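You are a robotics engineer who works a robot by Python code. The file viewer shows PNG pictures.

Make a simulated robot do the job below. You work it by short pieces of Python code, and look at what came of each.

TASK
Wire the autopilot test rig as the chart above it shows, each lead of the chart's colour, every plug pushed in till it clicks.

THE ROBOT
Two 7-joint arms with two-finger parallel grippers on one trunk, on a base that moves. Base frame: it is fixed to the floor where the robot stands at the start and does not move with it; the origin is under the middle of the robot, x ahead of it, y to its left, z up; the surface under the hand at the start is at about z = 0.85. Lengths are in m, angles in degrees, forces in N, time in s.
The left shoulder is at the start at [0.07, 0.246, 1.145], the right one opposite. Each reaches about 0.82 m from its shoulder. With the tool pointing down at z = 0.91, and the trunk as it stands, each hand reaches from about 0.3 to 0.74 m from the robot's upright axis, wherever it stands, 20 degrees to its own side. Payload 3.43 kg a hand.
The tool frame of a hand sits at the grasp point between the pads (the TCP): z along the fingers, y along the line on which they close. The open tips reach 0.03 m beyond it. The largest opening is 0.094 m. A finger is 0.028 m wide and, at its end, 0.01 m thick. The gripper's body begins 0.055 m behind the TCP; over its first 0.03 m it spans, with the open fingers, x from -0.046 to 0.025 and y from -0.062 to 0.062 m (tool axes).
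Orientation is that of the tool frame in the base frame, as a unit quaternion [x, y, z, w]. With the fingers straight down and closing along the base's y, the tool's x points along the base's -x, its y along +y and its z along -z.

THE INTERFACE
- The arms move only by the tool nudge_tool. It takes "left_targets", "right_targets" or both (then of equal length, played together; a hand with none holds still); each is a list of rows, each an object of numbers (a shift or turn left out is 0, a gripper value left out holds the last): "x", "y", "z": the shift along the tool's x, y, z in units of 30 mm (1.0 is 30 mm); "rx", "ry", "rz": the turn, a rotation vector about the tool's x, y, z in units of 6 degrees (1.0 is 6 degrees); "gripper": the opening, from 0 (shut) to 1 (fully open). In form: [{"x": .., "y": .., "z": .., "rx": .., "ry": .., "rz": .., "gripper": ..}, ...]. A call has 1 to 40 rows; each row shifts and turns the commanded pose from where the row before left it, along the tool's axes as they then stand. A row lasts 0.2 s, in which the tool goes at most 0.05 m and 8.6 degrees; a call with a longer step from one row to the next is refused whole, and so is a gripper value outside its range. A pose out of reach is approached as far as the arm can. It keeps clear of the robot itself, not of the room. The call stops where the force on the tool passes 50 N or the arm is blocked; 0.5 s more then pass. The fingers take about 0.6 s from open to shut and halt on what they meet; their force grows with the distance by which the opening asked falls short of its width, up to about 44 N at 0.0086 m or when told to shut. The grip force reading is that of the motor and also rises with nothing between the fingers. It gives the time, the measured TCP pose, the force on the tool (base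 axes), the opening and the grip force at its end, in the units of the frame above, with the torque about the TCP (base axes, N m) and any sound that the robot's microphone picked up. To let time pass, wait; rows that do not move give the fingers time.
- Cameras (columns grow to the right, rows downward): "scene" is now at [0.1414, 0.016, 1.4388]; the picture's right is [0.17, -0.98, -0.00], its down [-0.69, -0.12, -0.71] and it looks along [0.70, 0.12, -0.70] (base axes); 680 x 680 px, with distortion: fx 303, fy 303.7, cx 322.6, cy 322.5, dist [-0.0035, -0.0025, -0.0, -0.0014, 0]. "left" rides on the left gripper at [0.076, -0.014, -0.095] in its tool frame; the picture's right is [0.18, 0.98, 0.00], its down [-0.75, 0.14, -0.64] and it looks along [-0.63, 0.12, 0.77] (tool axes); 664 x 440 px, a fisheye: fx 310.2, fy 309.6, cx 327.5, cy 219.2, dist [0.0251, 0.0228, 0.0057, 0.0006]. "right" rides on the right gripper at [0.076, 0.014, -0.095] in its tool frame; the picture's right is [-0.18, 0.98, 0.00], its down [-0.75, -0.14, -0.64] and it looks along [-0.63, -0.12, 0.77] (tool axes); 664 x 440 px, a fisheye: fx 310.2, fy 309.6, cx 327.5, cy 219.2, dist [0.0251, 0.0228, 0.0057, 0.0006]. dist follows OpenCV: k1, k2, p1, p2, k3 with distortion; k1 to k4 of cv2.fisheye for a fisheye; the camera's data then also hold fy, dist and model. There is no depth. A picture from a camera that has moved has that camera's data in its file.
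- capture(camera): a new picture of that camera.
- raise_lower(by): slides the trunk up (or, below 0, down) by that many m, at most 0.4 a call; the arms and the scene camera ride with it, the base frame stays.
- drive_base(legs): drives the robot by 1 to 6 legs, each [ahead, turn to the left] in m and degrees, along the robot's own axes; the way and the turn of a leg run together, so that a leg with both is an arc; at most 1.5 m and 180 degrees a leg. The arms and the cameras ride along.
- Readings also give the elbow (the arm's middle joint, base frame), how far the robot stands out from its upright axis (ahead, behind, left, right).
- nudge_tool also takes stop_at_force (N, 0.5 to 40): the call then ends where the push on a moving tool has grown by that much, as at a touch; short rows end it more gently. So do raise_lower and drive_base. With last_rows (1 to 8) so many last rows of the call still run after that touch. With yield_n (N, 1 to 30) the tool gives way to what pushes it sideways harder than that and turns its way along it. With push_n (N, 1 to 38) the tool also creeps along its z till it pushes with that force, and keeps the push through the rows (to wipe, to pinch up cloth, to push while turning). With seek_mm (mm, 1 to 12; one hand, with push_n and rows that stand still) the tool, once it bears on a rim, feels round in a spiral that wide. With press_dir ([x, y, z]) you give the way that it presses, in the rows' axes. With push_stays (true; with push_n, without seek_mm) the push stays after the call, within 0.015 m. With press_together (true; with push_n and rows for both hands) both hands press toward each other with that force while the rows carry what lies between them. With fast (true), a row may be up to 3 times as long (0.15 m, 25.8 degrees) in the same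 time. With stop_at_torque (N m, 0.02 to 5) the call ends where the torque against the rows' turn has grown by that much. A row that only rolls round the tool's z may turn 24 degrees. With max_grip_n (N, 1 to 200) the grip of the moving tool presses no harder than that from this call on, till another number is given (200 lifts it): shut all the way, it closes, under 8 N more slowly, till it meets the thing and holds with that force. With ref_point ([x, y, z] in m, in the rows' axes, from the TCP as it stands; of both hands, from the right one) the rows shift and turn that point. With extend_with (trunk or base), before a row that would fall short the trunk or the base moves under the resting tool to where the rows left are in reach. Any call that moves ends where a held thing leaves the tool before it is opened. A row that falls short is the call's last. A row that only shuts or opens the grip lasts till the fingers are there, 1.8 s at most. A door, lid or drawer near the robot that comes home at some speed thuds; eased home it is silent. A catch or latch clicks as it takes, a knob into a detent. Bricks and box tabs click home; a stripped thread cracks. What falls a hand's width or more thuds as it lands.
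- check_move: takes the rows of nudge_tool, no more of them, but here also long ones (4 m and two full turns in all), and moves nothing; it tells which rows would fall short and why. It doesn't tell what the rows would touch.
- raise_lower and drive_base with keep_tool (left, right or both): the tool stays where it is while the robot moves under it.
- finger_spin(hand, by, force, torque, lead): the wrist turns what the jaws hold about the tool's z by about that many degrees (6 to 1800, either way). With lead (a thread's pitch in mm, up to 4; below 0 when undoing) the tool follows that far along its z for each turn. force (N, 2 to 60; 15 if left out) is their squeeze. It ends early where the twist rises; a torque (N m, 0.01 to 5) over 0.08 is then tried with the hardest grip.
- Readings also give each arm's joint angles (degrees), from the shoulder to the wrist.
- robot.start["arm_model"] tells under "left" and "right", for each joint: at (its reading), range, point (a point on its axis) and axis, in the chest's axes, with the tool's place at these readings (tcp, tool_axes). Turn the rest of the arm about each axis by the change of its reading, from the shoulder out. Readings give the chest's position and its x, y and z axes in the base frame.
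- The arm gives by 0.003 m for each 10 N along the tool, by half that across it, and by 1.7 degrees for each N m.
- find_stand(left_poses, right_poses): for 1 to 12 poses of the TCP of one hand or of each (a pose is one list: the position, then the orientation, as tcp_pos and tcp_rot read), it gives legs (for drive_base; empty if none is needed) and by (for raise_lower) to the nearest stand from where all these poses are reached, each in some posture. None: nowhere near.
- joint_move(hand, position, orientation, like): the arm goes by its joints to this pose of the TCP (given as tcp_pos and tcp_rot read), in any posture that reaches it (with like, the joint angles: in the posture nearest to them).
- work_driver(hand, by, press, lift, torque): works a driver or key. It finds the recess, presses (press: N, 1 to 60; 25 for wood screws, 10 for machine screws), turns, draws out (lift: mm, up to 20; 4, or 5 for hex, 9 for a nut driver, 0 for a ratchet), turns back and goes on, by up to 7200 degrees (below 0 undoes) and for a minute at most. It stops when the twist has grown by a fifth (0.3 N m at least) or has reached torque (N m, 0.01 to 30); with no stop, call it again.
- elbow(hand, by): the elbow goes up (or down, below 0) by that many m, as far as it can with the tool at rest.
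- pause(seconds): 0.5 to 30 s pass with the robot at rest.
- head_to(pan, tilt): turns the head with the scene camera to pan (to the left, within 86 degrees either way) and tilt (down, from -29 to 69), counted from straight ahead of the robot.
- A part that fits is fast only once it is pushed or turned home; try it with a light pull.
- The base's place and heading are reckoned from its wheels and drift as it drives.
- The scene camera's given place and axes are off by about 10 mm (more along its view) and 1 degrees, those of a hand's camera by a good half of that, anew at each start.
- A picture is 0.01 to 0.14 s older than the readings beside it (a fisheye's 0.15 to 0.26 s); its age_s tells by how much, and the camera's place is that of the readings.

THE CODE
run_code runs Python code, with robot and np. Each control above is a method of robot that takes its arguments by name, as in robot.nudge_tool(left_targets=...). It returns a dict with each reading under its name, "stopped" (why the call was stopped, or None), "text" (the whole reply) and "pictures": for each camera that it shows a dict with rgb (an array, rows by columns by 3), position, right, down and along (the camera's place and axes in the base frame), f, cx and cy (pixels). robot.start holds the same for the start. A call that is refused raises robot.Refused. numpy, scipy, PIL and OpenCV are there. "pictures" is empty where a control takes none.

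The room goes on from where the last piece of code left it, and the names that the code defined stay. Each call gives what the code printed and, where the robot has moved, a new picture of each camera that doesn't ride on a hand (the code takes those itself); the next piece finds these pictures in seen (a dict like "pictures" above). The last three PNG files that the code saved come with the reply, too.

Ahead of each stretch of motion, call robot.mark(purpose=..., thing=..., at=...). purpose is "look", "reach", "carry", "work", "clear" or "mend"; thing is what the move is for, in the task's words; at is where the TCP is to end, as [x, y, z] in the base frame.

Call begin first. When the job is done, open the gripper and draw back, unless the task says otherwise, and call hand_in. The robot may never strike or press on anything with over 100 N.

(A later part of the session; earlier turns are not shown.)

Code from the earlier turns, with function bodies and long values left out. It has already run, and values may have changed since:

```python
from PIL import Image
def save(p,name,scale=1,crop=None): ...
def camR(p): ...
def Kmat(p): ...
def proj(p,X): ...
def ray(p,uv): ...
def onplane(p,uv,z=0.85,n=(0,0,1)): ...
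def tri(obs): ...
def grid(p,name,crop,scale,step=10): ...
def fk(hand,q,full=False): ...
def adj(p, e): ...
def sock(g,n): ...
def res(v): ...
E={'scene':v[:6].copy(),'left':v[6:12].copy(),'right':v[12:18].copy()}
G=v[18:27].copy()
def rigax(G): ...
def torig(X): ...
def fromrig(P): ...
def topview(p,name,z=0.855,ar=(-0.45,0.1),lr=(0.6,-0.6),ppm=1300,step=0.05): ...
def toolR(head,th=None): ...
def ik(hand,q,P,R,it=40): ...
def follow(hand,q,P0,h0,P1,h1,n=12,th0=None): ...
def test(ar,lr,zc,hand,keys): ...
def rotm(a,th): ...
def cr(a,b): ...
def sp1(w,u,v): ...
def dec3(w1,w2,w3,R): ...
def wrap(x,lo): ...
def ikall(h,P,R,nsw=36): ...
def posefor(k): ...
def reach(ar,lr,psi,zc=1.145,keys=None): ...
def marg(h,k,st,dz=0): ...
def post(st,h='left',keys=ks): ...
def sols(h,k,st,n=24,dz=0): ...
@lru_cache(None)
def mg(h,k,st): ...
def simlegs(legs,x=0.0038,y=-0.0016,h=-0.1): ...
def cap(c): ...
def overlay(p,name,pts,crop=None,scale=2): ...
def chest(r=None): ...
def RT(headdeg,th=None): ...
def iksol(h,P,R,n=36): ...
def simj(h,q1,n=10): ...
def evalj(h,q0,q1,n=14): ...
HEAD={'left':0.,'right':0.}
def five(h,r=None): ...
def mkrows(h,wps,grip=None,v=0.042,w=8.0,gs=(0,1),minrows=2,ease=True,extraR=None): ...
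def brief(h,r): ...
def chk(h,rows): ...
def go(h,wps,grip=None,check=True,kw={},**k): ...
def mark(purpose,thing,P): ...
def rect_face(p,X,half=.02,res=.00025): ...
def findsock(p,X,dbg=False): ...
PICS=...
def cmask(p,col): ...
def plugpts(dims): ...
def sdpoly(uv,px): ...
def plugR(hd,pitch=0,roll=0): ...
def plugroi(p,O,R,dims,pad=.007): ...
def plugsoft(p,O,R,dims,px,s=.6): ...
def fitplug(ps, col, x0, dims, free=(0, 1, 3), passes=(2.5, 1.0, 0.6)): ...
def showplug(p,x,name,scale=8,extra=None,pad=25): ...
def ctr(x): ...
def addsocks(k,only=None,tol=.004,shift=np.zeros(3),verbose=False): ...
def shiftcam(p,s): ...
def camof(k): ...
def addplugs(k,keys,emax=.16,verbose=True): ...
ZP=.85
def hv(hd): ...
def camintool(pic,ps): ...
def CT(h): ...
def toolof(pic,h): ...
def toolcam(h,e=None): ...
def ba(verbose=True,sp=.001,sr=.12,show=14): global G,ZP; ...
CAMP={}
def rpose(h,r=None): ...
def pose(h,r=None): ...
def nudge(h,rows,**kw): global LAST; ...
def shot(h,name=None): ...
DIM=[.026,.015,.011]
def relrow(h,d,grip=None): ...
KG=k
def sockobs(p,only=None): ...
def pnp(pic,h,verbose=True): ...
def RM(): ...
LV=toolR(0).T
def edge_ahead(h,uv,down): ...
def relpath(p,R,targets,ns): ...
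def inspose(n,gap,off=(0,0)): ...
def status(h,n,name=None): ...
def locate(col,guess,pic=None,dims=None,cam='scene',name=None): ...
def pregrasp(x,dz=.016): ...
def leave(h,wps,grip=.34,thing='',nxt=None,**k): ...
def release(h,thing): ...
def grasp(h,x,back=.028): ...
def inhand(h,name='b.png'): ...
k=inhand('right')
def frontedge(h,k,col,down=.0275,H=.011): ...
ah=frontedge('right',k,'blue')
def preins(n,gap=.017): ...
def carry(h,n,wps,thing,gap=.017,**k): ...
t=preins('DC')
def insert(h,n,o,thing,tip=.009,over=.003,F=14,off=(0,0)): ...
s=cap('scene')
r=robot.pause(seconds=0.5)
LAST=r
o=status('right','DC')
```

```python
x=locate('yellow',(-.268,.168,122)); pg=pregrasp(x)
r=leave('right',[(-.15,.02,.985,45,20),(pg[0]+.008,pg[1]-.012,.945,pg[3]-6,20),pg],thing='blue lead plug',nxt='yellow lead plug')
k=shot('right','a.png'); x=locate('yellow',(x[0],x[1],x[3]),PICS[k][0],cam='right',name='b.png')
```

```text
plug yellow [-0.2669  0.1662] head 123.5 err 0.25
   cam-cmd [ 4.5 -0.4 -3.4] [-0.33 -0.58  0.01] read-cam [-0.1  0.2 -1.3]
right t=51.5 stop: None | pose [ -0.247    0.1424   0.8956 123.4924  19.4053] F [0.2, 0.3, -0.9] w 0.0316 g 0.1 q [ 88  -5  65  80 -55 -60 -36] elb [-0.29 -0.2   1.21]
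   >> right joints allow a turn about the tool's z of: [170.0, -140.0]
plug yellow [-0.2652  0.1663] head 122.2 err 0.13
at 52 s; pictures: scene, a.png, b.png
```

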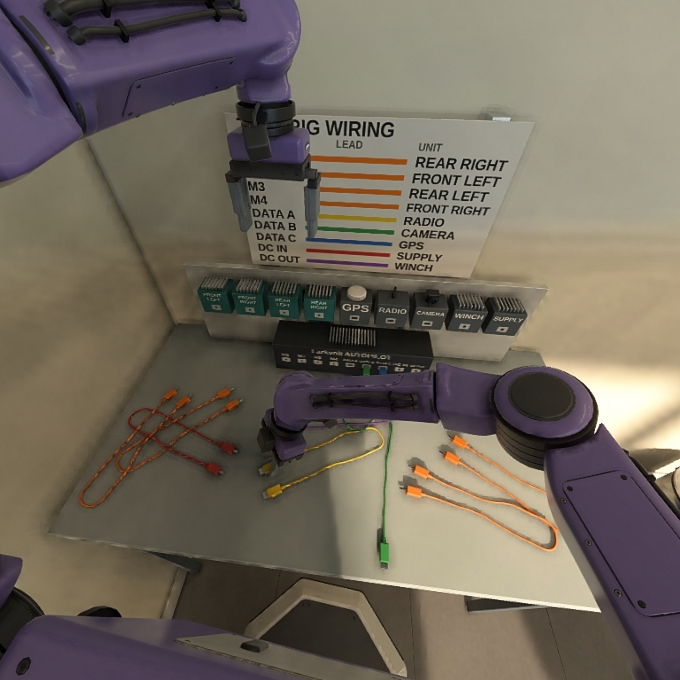

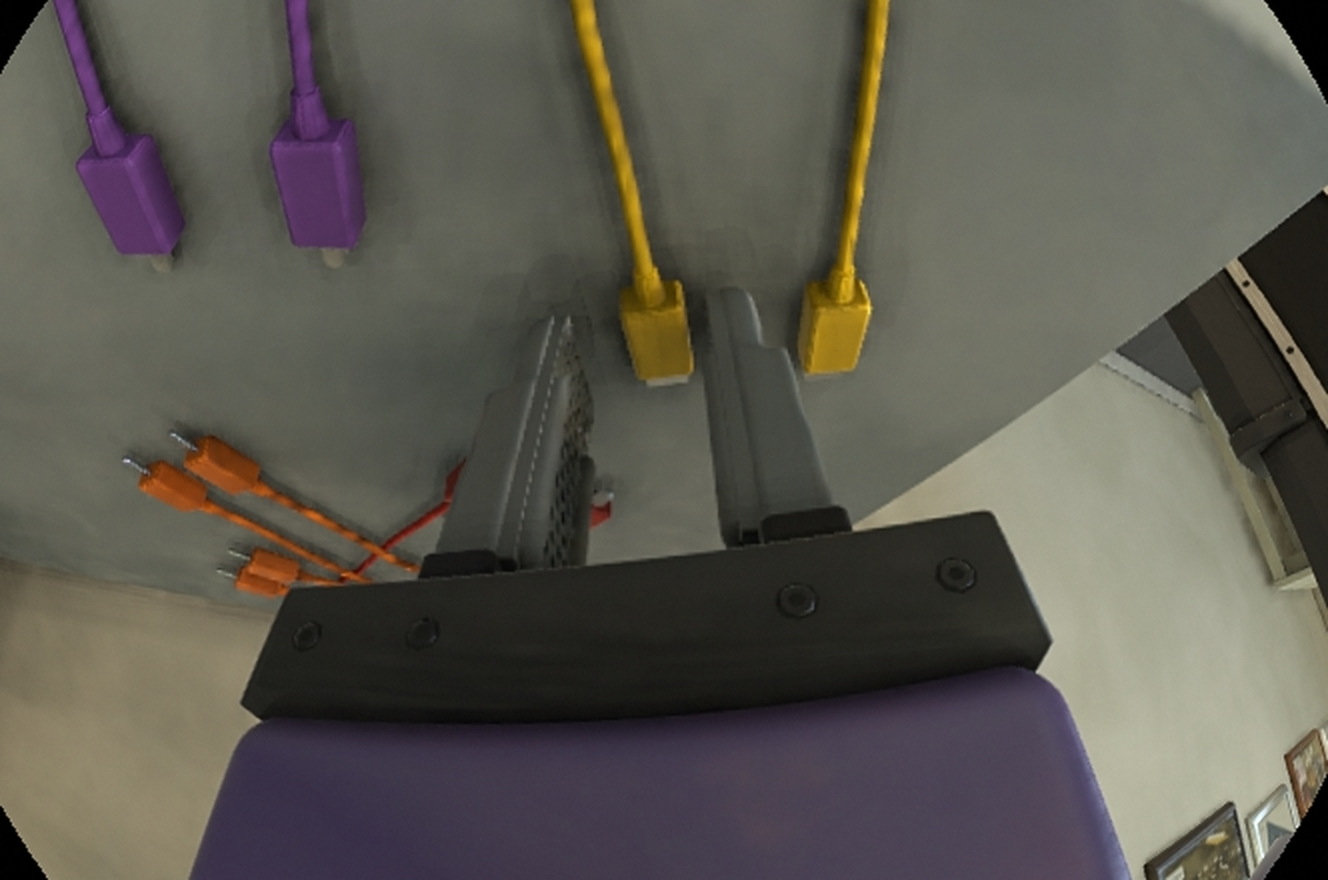

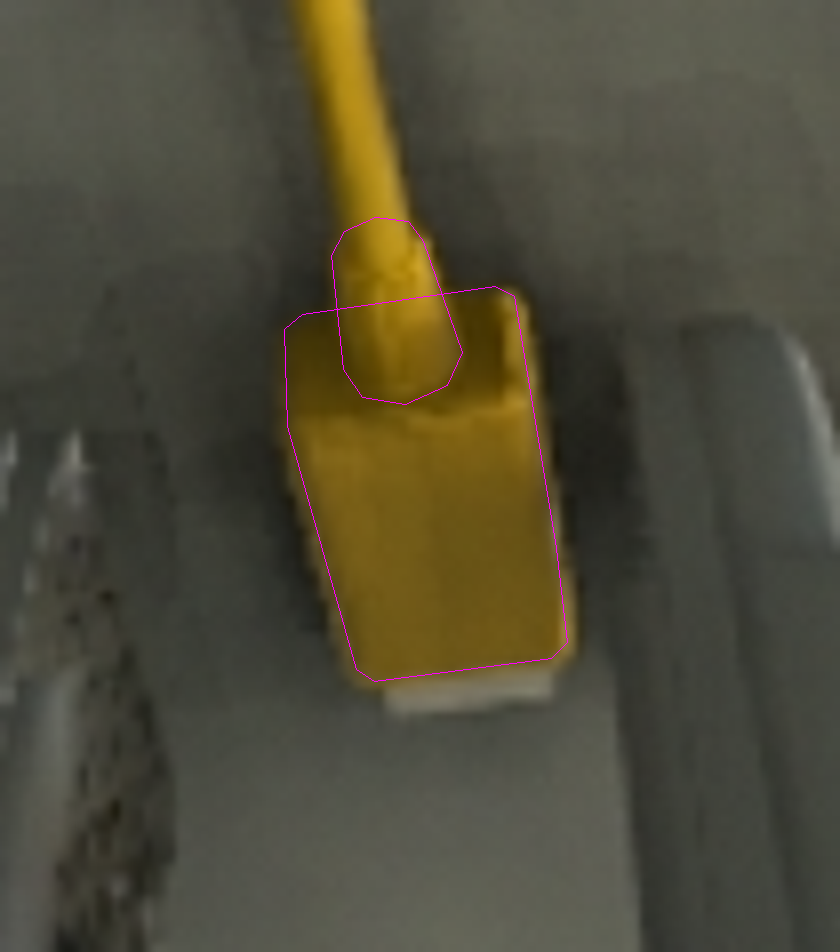

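```python
r=grasp('right',x); k=inhand('right'); ah=frontedge('right',k,'yellow',down=.0278)
```

```text
cam-cmd [-1.5  1.7  5.6] [0.01 0.06 0.16] read-cam [0.6 0.2 0.6]
right t=54.4 stop: None | pose [ -0.2517   0.1443   0.883  122.3192  20.0413] F [-0.1, -0.3, -0.7] w 0.0147 g 43.9 q [ 87  -5  64  79 -56 -58 -35] elb [-0.29 -0.2   1.21]
   >> right joints allow a turn about the tool's z of: [160.0, -140.0]
   >> a touch in row 7; it went on from row 10
front edge v 204.4 ahead 0.0266
at 54 s; pictures: scene, b.png
```

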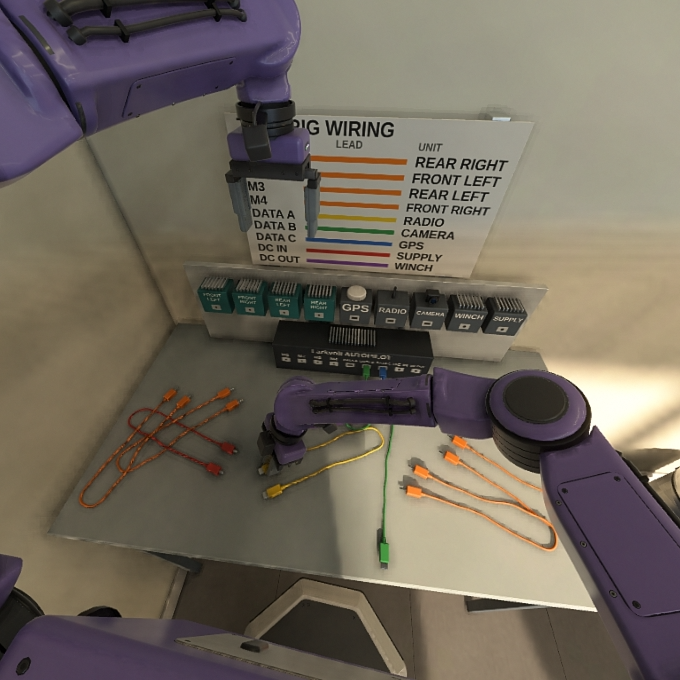

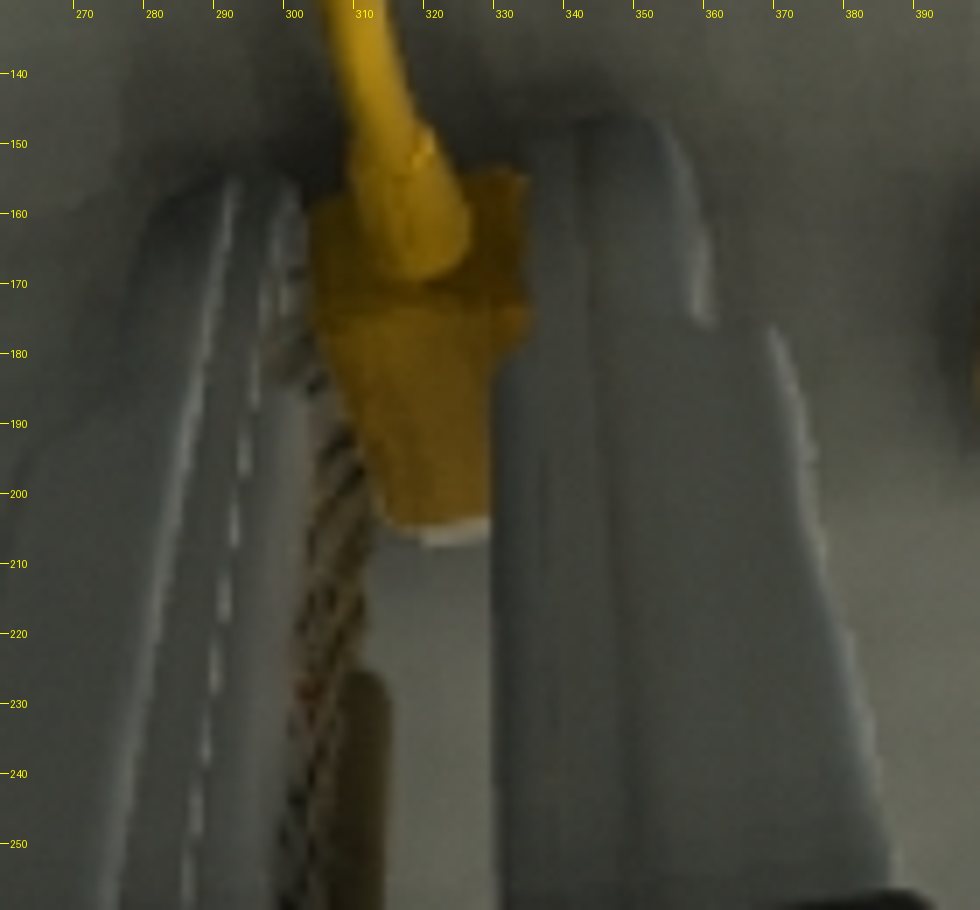

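```python
PIN=LV@[.0272,0,-.0278]
o=carry('right','DA',[(-.245,.14,.925,110,20),(-.16,.085,.96,45,20),(-.08,.008,.94,3,20)],'yellow lead plug to DATA A')
```

```text
cam-cmd [ 1.  -2.4  0.3] [ 0.01 -0.34 -0.17] read-cam [ 1.2  0.2 -0.1]
right t=58.4 stop: None | pose [-0.0432 -0.0024  0.921  -0.1656 20.3446] F [1.6, 0.0, -0.2] w 0.0147 g 44.0 q [111 -14  30  70 -48 -40  74] elb [-0.31 -0.17  1.31]
   >> right joints allow a turn about the tool's z of: [60.0, -260.0]
pnp ['M1', 'M2', 'M3', 'M4', 'DCIN', 'DCOUT', 'RL', 'WINCH', 'SUPPLY'] res 0.15 corr [ 0.6  0.8 -4.1] [0.25 0.18 0.02]
R25 plug front - socket mm [-19.1   -0.85   2.64] tip [-0.85  2.66] rot [ 0.15 -0.13 -0.  ]
at 58 s; pictures: scene, a.png, b.png
```

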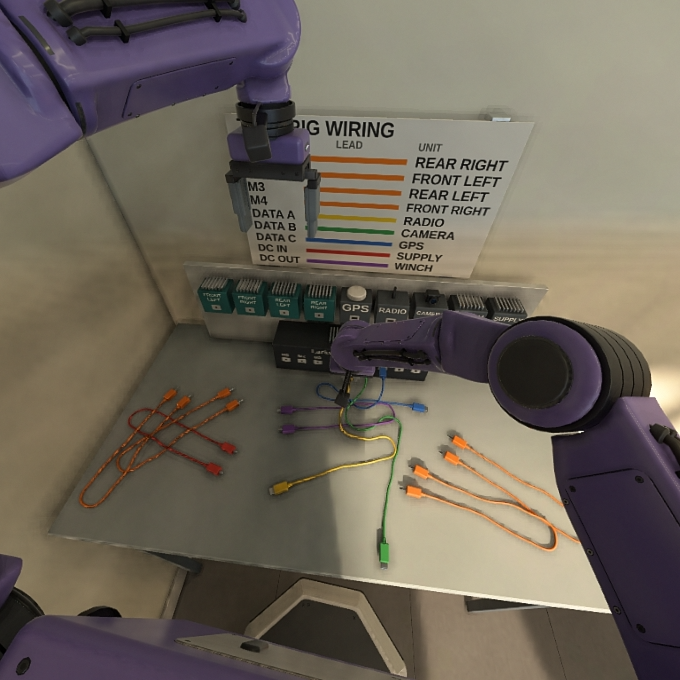

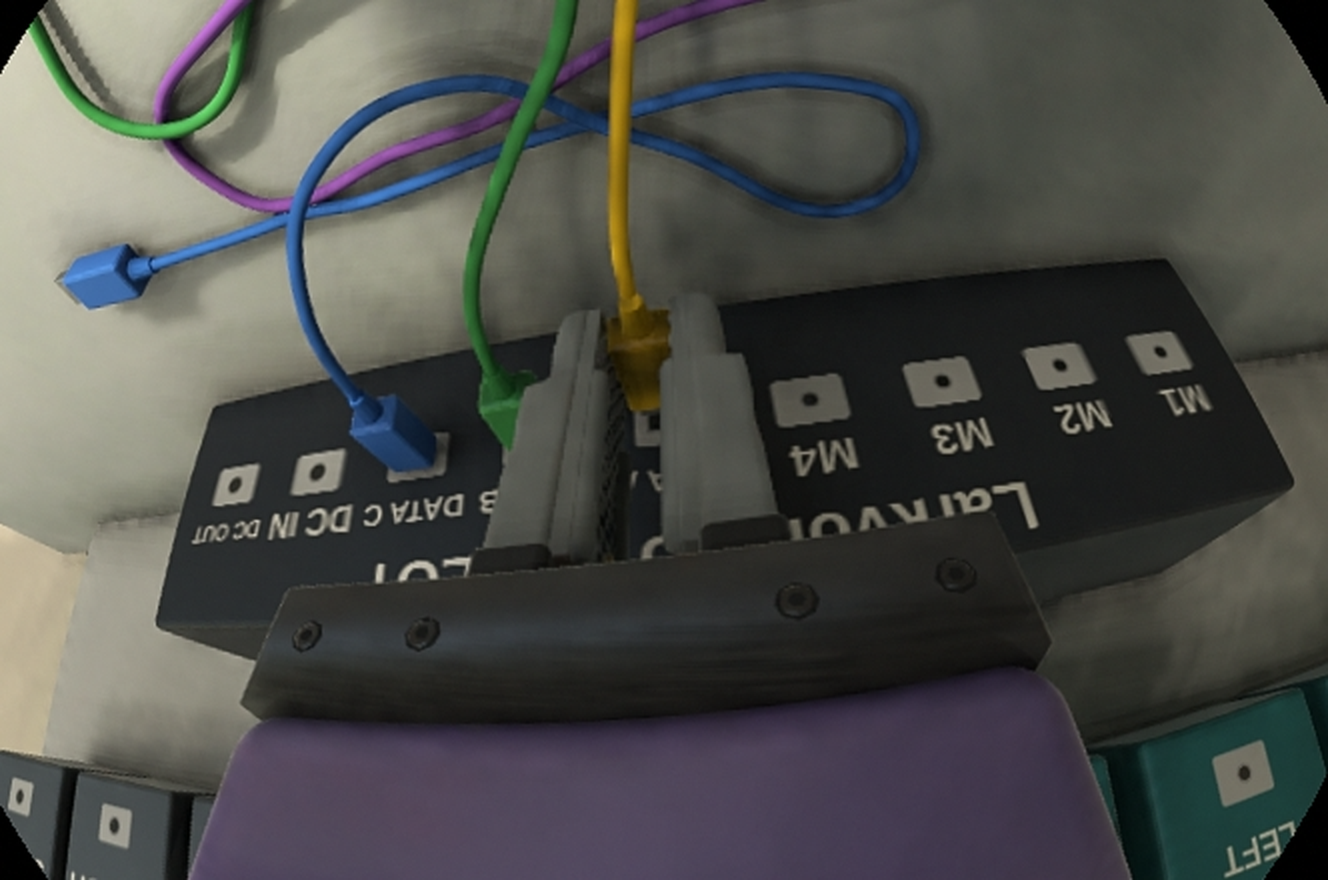

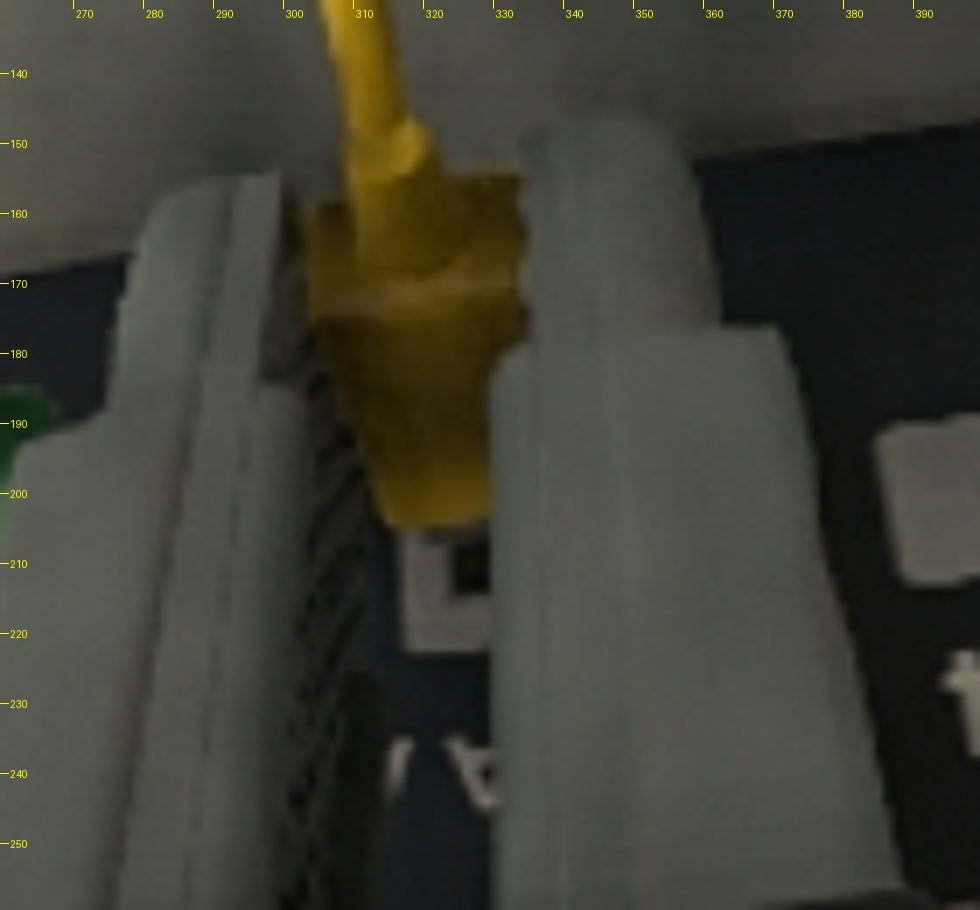

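```python
def settle(h):
    global LAST
    LAST=robot.pause(seconds=0.5); CAMP.clear()
def insert(h,n,o,thing,tip=.009,over=.0042,F=20,off=(0,0)):
    p,R,d,k=o; mark('work',thing,preins(n,0)); g1=min(-d[0],tip+.0035)
    n2=int(np.ceil((g1+over)/.0018))
    rows=relpath(p,R,[inspose(n,g1,off),inspose(n,-over,off)],[2,n2])+[{'x':0.},{'x':0.}]
    r=nudge(h,rows,stop_at_force=F); brief(h,r); o=status(h,n); grid(PICS[o[3]][0],'b.png',(260,130,400,260),7,10); return o
settle('right'); o=status('right','DA')
o=insert('right','DA',o,'yellow lead plug into DATA A')
```

```text
pnp ['M1', 'M2', 'M3', 'M4', 'DCIN', 'DCOUT', 'RL', 'WINCH'] res 0.20 corr [0.8 0.3 0.5] [ 0.06  0.11 -0.07]
R26 plug front - socket mm [-15.39  -1.25   0.44] tip [-1.24  0.49] rot [ 0.01 -0.33  0.07]
   cam-cmd [-3.6  1.   1.4] [-0.19  0.76 -0.04] read-cam [ 0.2  0.8 -0.9]
right t=61.8 stop: None | pose [-0.0272 -0.      0.9223 -0.1781 19.2883] F [-8.4, -5.5, -0.7] w 0.0147 g 44.0 q [106 -13  33  63 -46 -45  70] elb [-0.3  -0.18  1.29]
   >> right joints allow a turn about the tool's z of: [80.0, -250.0]
   >> heard: snap
pnp ['M1', 'M2', 'M3', 'M4', 'DCIN', 'DCOUT', 'RL', 'WINCH'] res 0.31 corr [-0.3 -1.5 -0.5] [ 0.08  0.12 -0.12]
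R27 plug front - socket mm [-1.66  0.14 -0.02] tip [ 0.14 -0.14] rot [-0.22  0.79 -0.01]
at 62 s; pictures: scene, b.png
```

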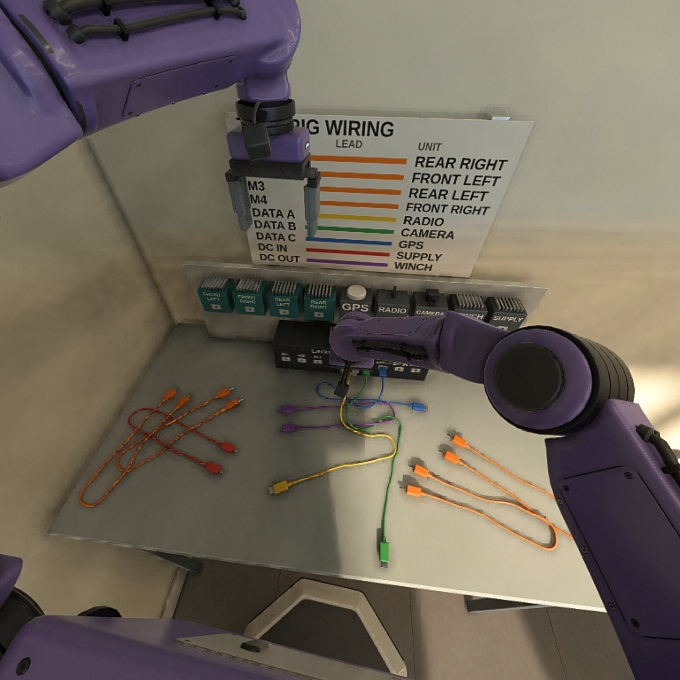

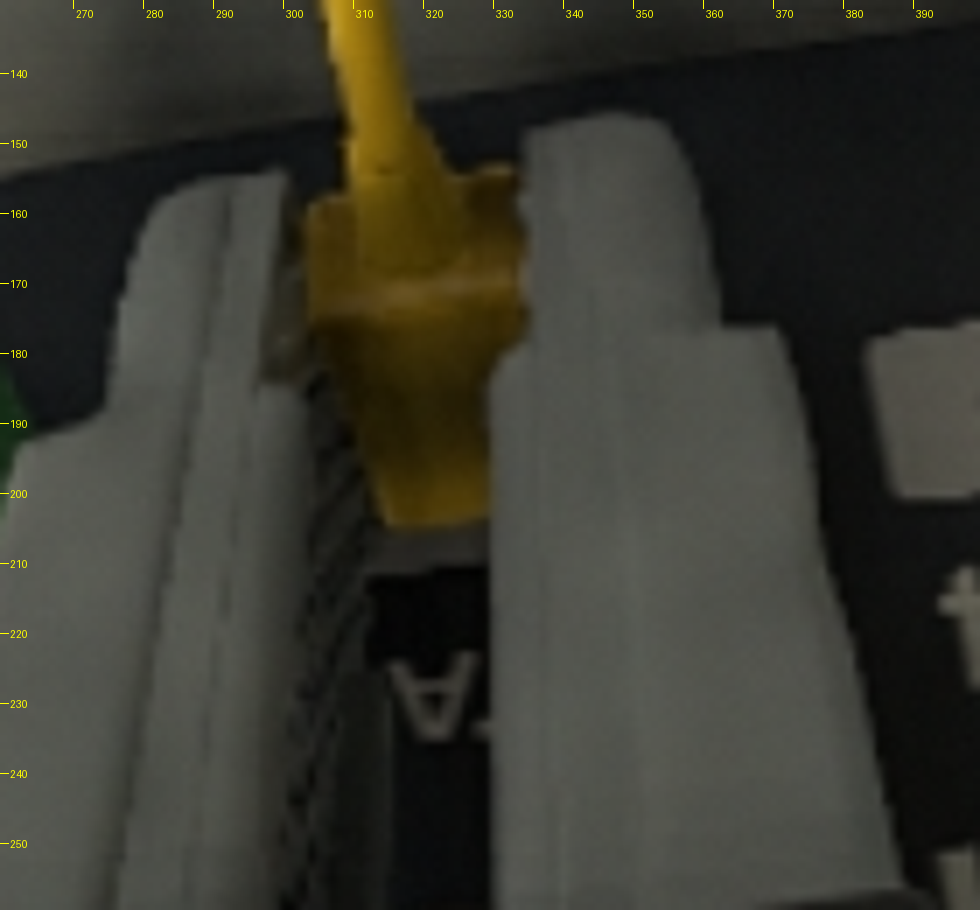

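```python
def seat(k,n,col,dims=None,name=None,h=None):
    h=PICS[k][1]; p,R,pc=pnp(PICS[k][0],h,False); s=torig(sock(G,n))[0]
    x,e=fitplug([pc],col,[s[0]-.001,s[1],s[2],0],dims or DIM,free=(0,2),passes=(1.5,.6)); print(k,n,'gap mm %.1f dz %.1f err %.2f'%(-x[0]*1000,(x[2]-s[2])*1000,e))
    return showplug(pc,x,name,8,pad=15)
ims=[seat('R22','DB','green'),seat('R26','DC','blue'),seat('R27','DC','blue')]
def hcat(ims,name):
    W=sum(i.width for i in ims); H=max(i.height for i in ims); o=Image.new('RGB',(W,H)); x0=0
    for i in ims: o.paste(i,(x0,0)); x0+=i.width
    o.save(name)
hcat(ims,'a.png')
s=cap('scene'); topview(adj(s,E['scene']),'c.png',ZP,ar=(-.42,.05),lr=(.3,-.35),ppm=2200)
```

```text
R22 DB gap mm 2.0 dz 0.6 err 0.10
R26 DC gap mm 3.1 dz 0.9 err 0.17
R27 DC gap mm 3.0 dz 0.9 err 0.17
at 62 s; pictures: a.png, c.png
```

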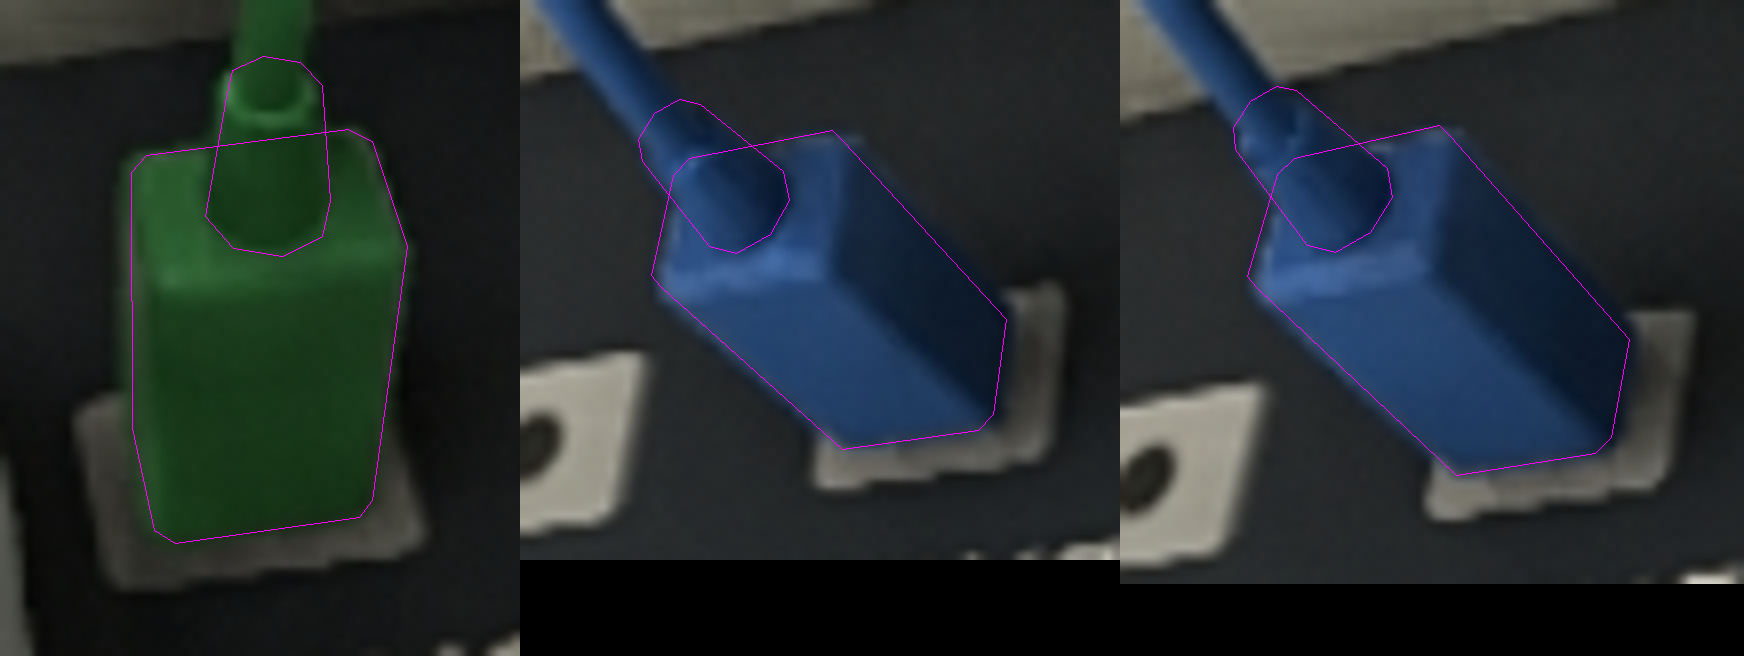

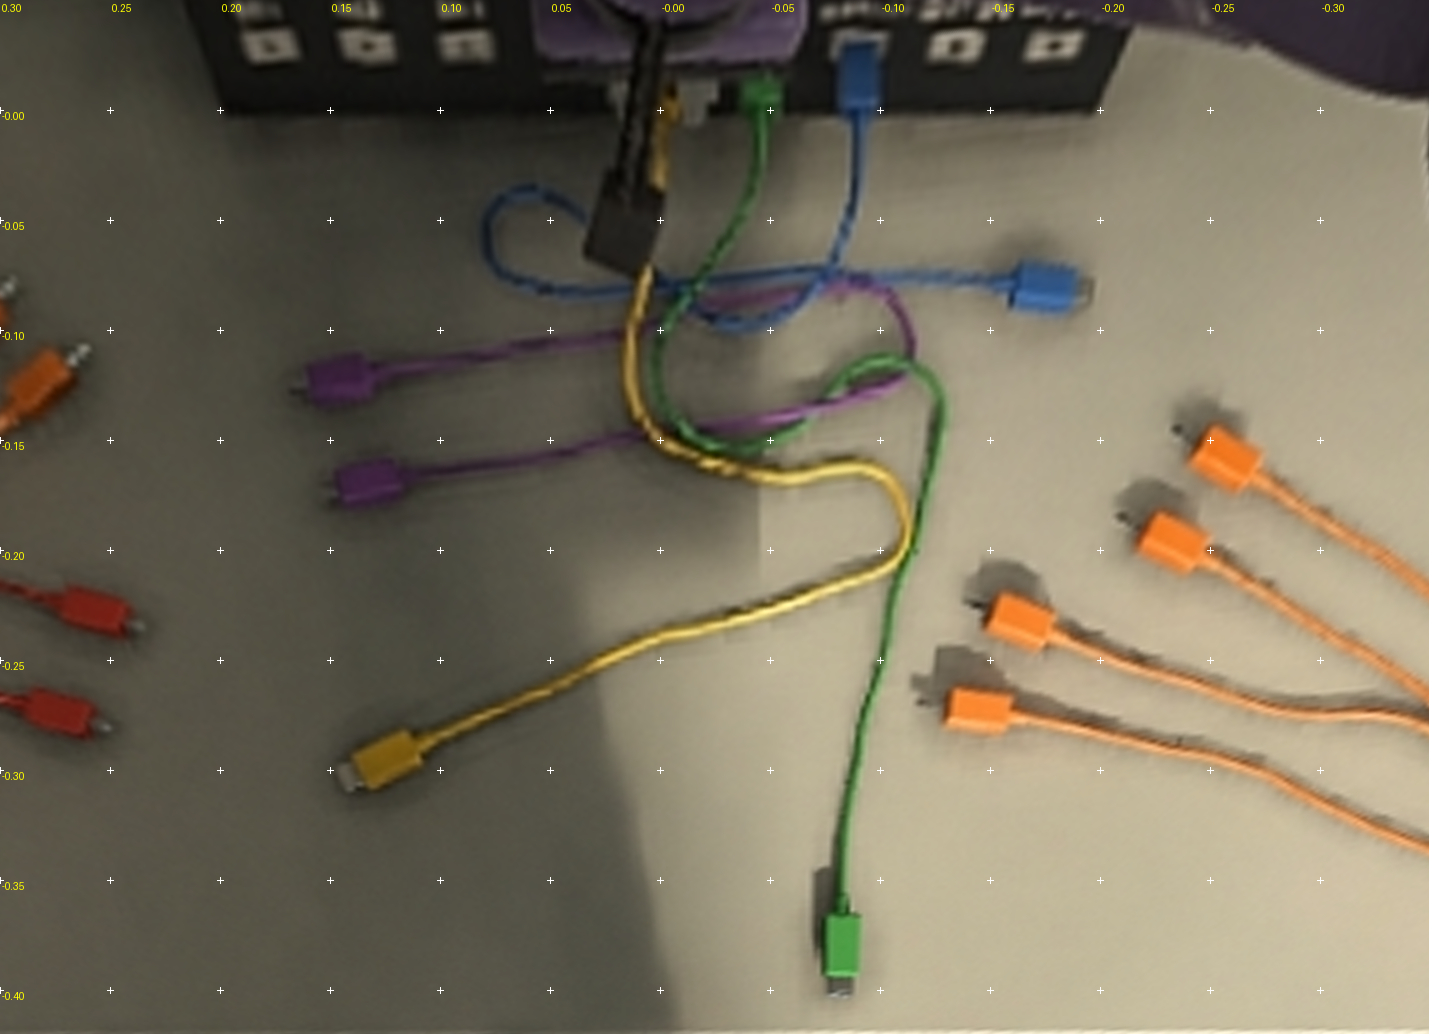

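```python
def leave(h,wps,grip=.34,thing='',nxt=None,relief=.0048,first=None,**k):
    f=five(h); first=first or (f[0]-.016,f[1],f[2]+.036,f[3],f[4])
    rows=mkrows(h,[first]+list(wps),None,**k)
    for w in rows[3:]: w['gripper']=grip
    rows=[relrow(h,(-relief,0,.0005)),{'gripper':.27}]+rows+[{'x':0.},{'x':0.}]
    if not chk(h,rows): raise RuntimeError('not in reach')
    mark('clear',thing,first); r=nudge(h,rows[:2])
    if nxt: mark('reach',nxt,wps[-1])
    rows=mkrows(h,[first]+list(wps),None,**k)
    for w in rows[3:]: w['gripper']=grip
    r=nudge(h,rows+[{'x':0.},{'x':0.}]); HEAD[h]=wps[-1][3]; brief(h,r); return r
x=locate('blue',(-.08,-.187,-93)); pg=pregrasp(x)
r=leave('right',[(-.08,-.075,.975,-45,20),(pg[0]-.002,pg[1]+.004,.945,pg[3]+4,20),pg],thing='yellow lead plug',nxt='blue lead free plug')
k=shot('right','a.png'); x=locate('blue',(x[0],x[1],x[3]),PICS[k][0],cam='right',name='b.png')
```

```text
plug blue [-0.0826 -0.1865] head -97.5 err 0.16
   cam-cmd [ 3.   0.2 -1.2] [ 0.04 -0.6  -0.01] read-cam [ 1.1  0.6 -1.5]
   cam-cmd [ 0.5 -0.8 -2. ] [ 0.32  0.28 -0.01] read-cam [ 0.6  2.9 -0.2]
right t=66.4 stop: None | pose [ -0.0785  -0.1595   0.897  -97.4839  19.7224] F [0.2, 0.3, 0.5] w 0.0317 g 0.0 q [109 -14  13  67 -15 -64 150] elb [-0.3  -0.18  1.3 ]
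   >> right joints allow a turn about the tool's z of: [30.0, -350.0]
plug blue [-0.0832 -0.1866] head -98.4 err 0.10
at 66 s; pictures: scene, a.png, b.png
```

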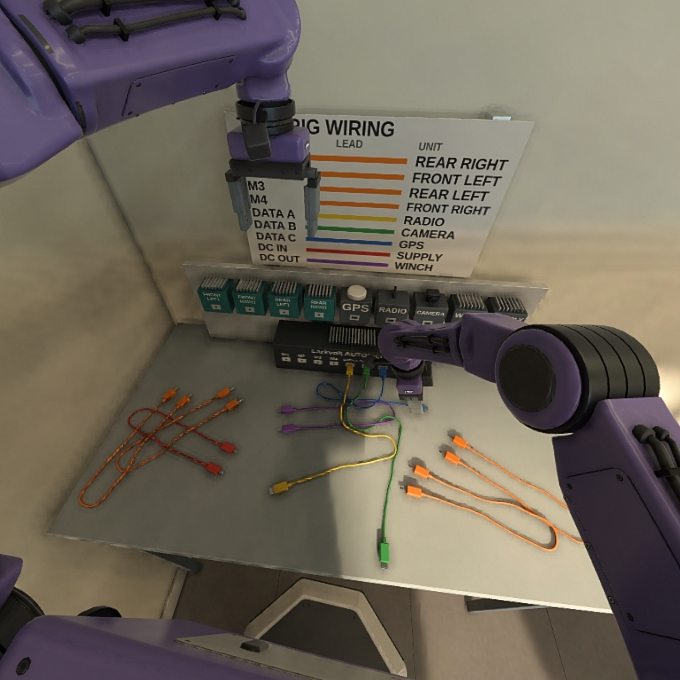

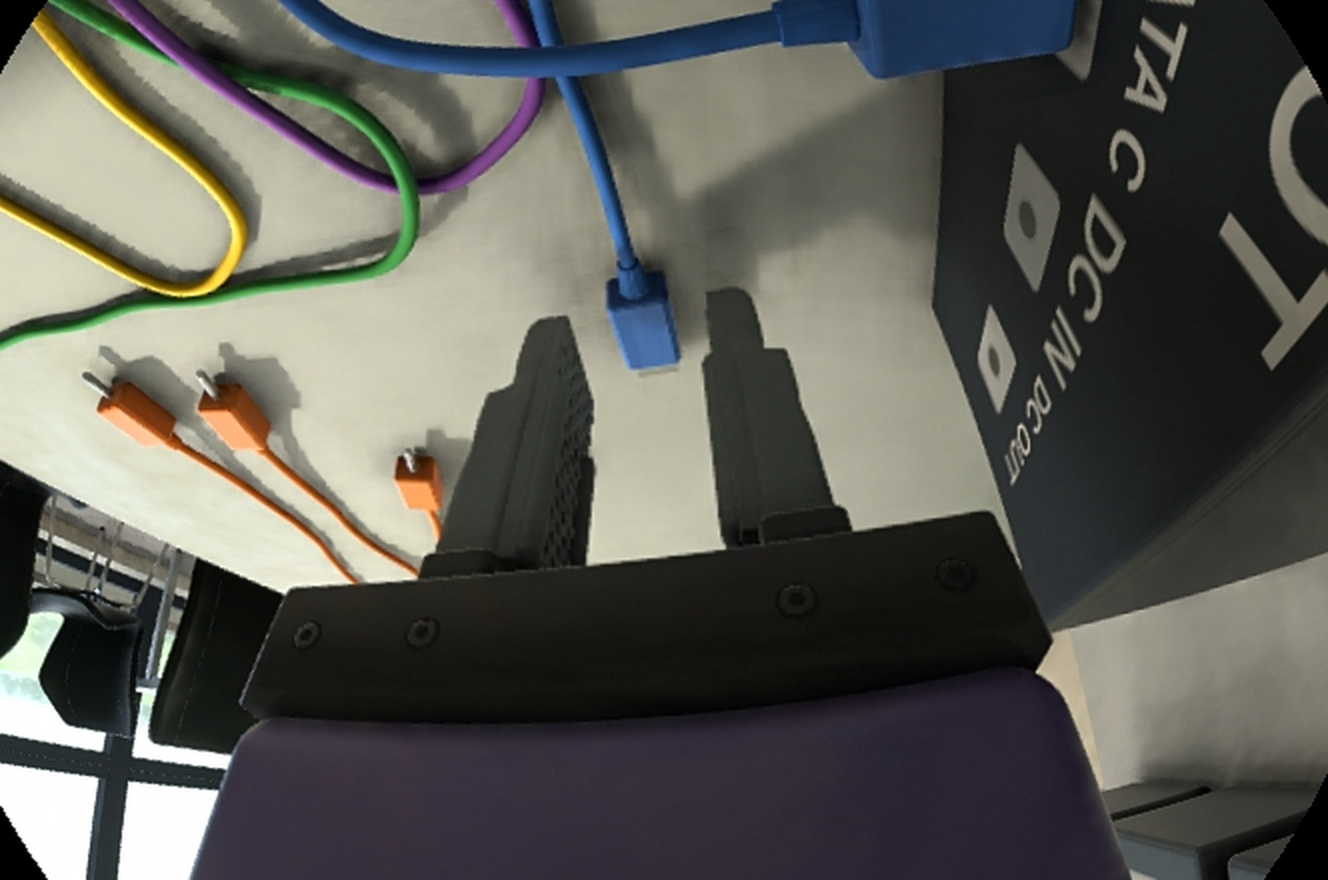

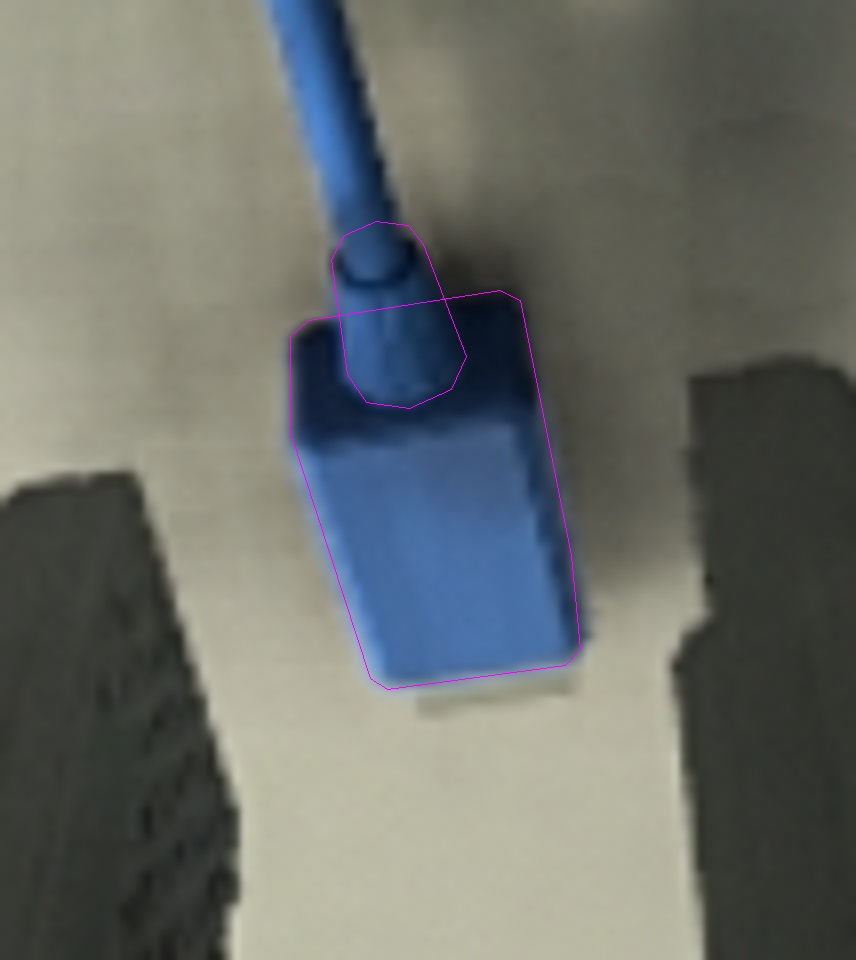

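```python
KB=k
r=grasp('right',x); k=inhand('right'); ah=frontedge('right',k,'blue',down=.0278)
```

```text
cam-cmd [-0.3  0.9  6.7] [-0.11 -0.1   0.01] read-cam [ 0.2 -0.  -1.2]
right t=69.8 stop: None | pose [ -0.0795  -0.158    0.8841 -98.3542  20.0954] F [-0.9, -0.5, 0.8] w 0.0147 g 44.1 q [107 -15  12  65 -15 -63 152] elb [-0.3  -0.18  1.29]
   >> right joints allow a turn about the tool's z of: [30.0, -350.0]
   >> a touch in row 10; it went on from row 11
front edge v 207.0 ahead 0.0291
at 70 s; pictures: scene, b.png
```

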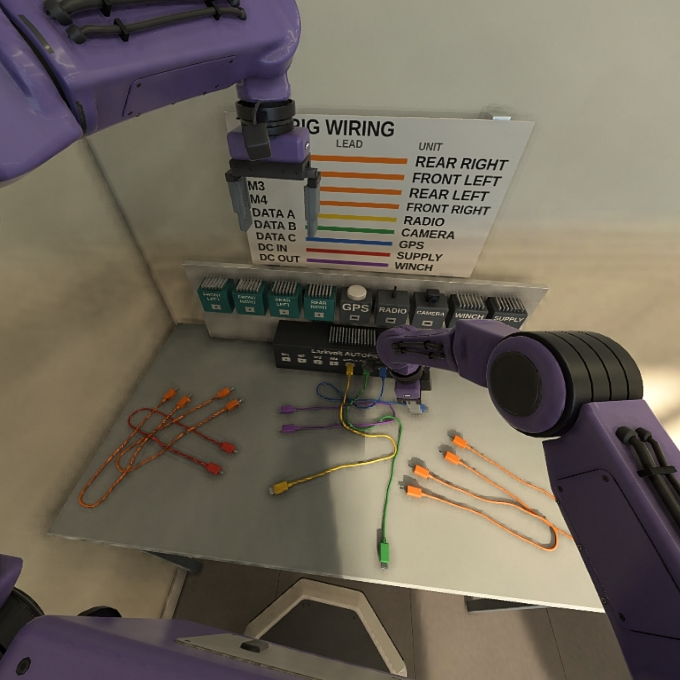

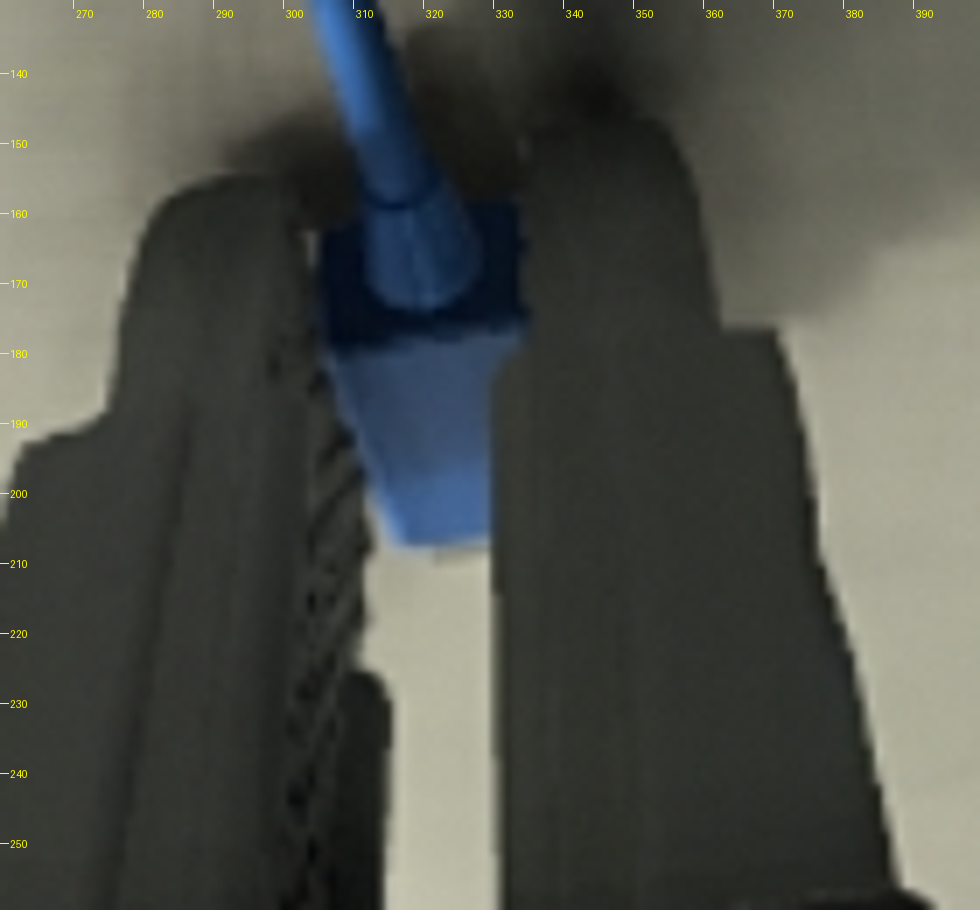

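```python
def carry(h,n,wps,thing,gap=.017,**k):
    t=preins(n,gap); mark('carry',thing,preins(n,0))
    rows=mkrows(h,list(wps)+[t],None,**k)+[{'x':0.}]*3
    if not chk(h,rows): raise RuntimeError('not in reach')
    r=nudge(h,rows); HEAD[h]=0; brief(h,r); o=status(h,n,'a.png'); grid(PICS[o[3]][0],'b.png',(260,130,400,260),7,10); return o
PIN=LV@[.0295,0,-.0278]
o=carry('right','GPS',[(-.085,-.185,.93,-90,20),(-.085,-.145,1.02,-45,20),(-.045,-.015,1.06,-2,20)],'blue lead plug to GPS')
```

```text
cam-cmd [-1.9  0.5  0.6] [ 0.31 -0.14 -0.31] read-cam [ 1.3  0.7 -0.1]
right t=73.9 stop: None | pose [-0.0132  0.0005  1.0574 -0.31   20.1441] F [-0.1, -0.9, -0.8] w 0.0147 g 43.9 q [118  -6  45  66 -41 -61  70] elb [-0.31 -0.21  1.35]
   >> right joints allow a turn about the tool's z of: [110.0, -250.0]
pnp ['M1', 'M2', 'M3', 'M4', 'DCIN', 'DCOUT', 'RL', 'RR', 'RADIO', 'CAM', 'WINCH', 'SUPPLY'] res 0.18 corr [ 0.8 -0.   0.5] [ 0.1   0.12 -0.11]
R30 plug front - socket mm [-18.44   1.57   0.24] tip [1.54 0.25] rot [ 0.29 -0.05 -0.15]
at 74 s; pictures: scene, a.png, b.png
```

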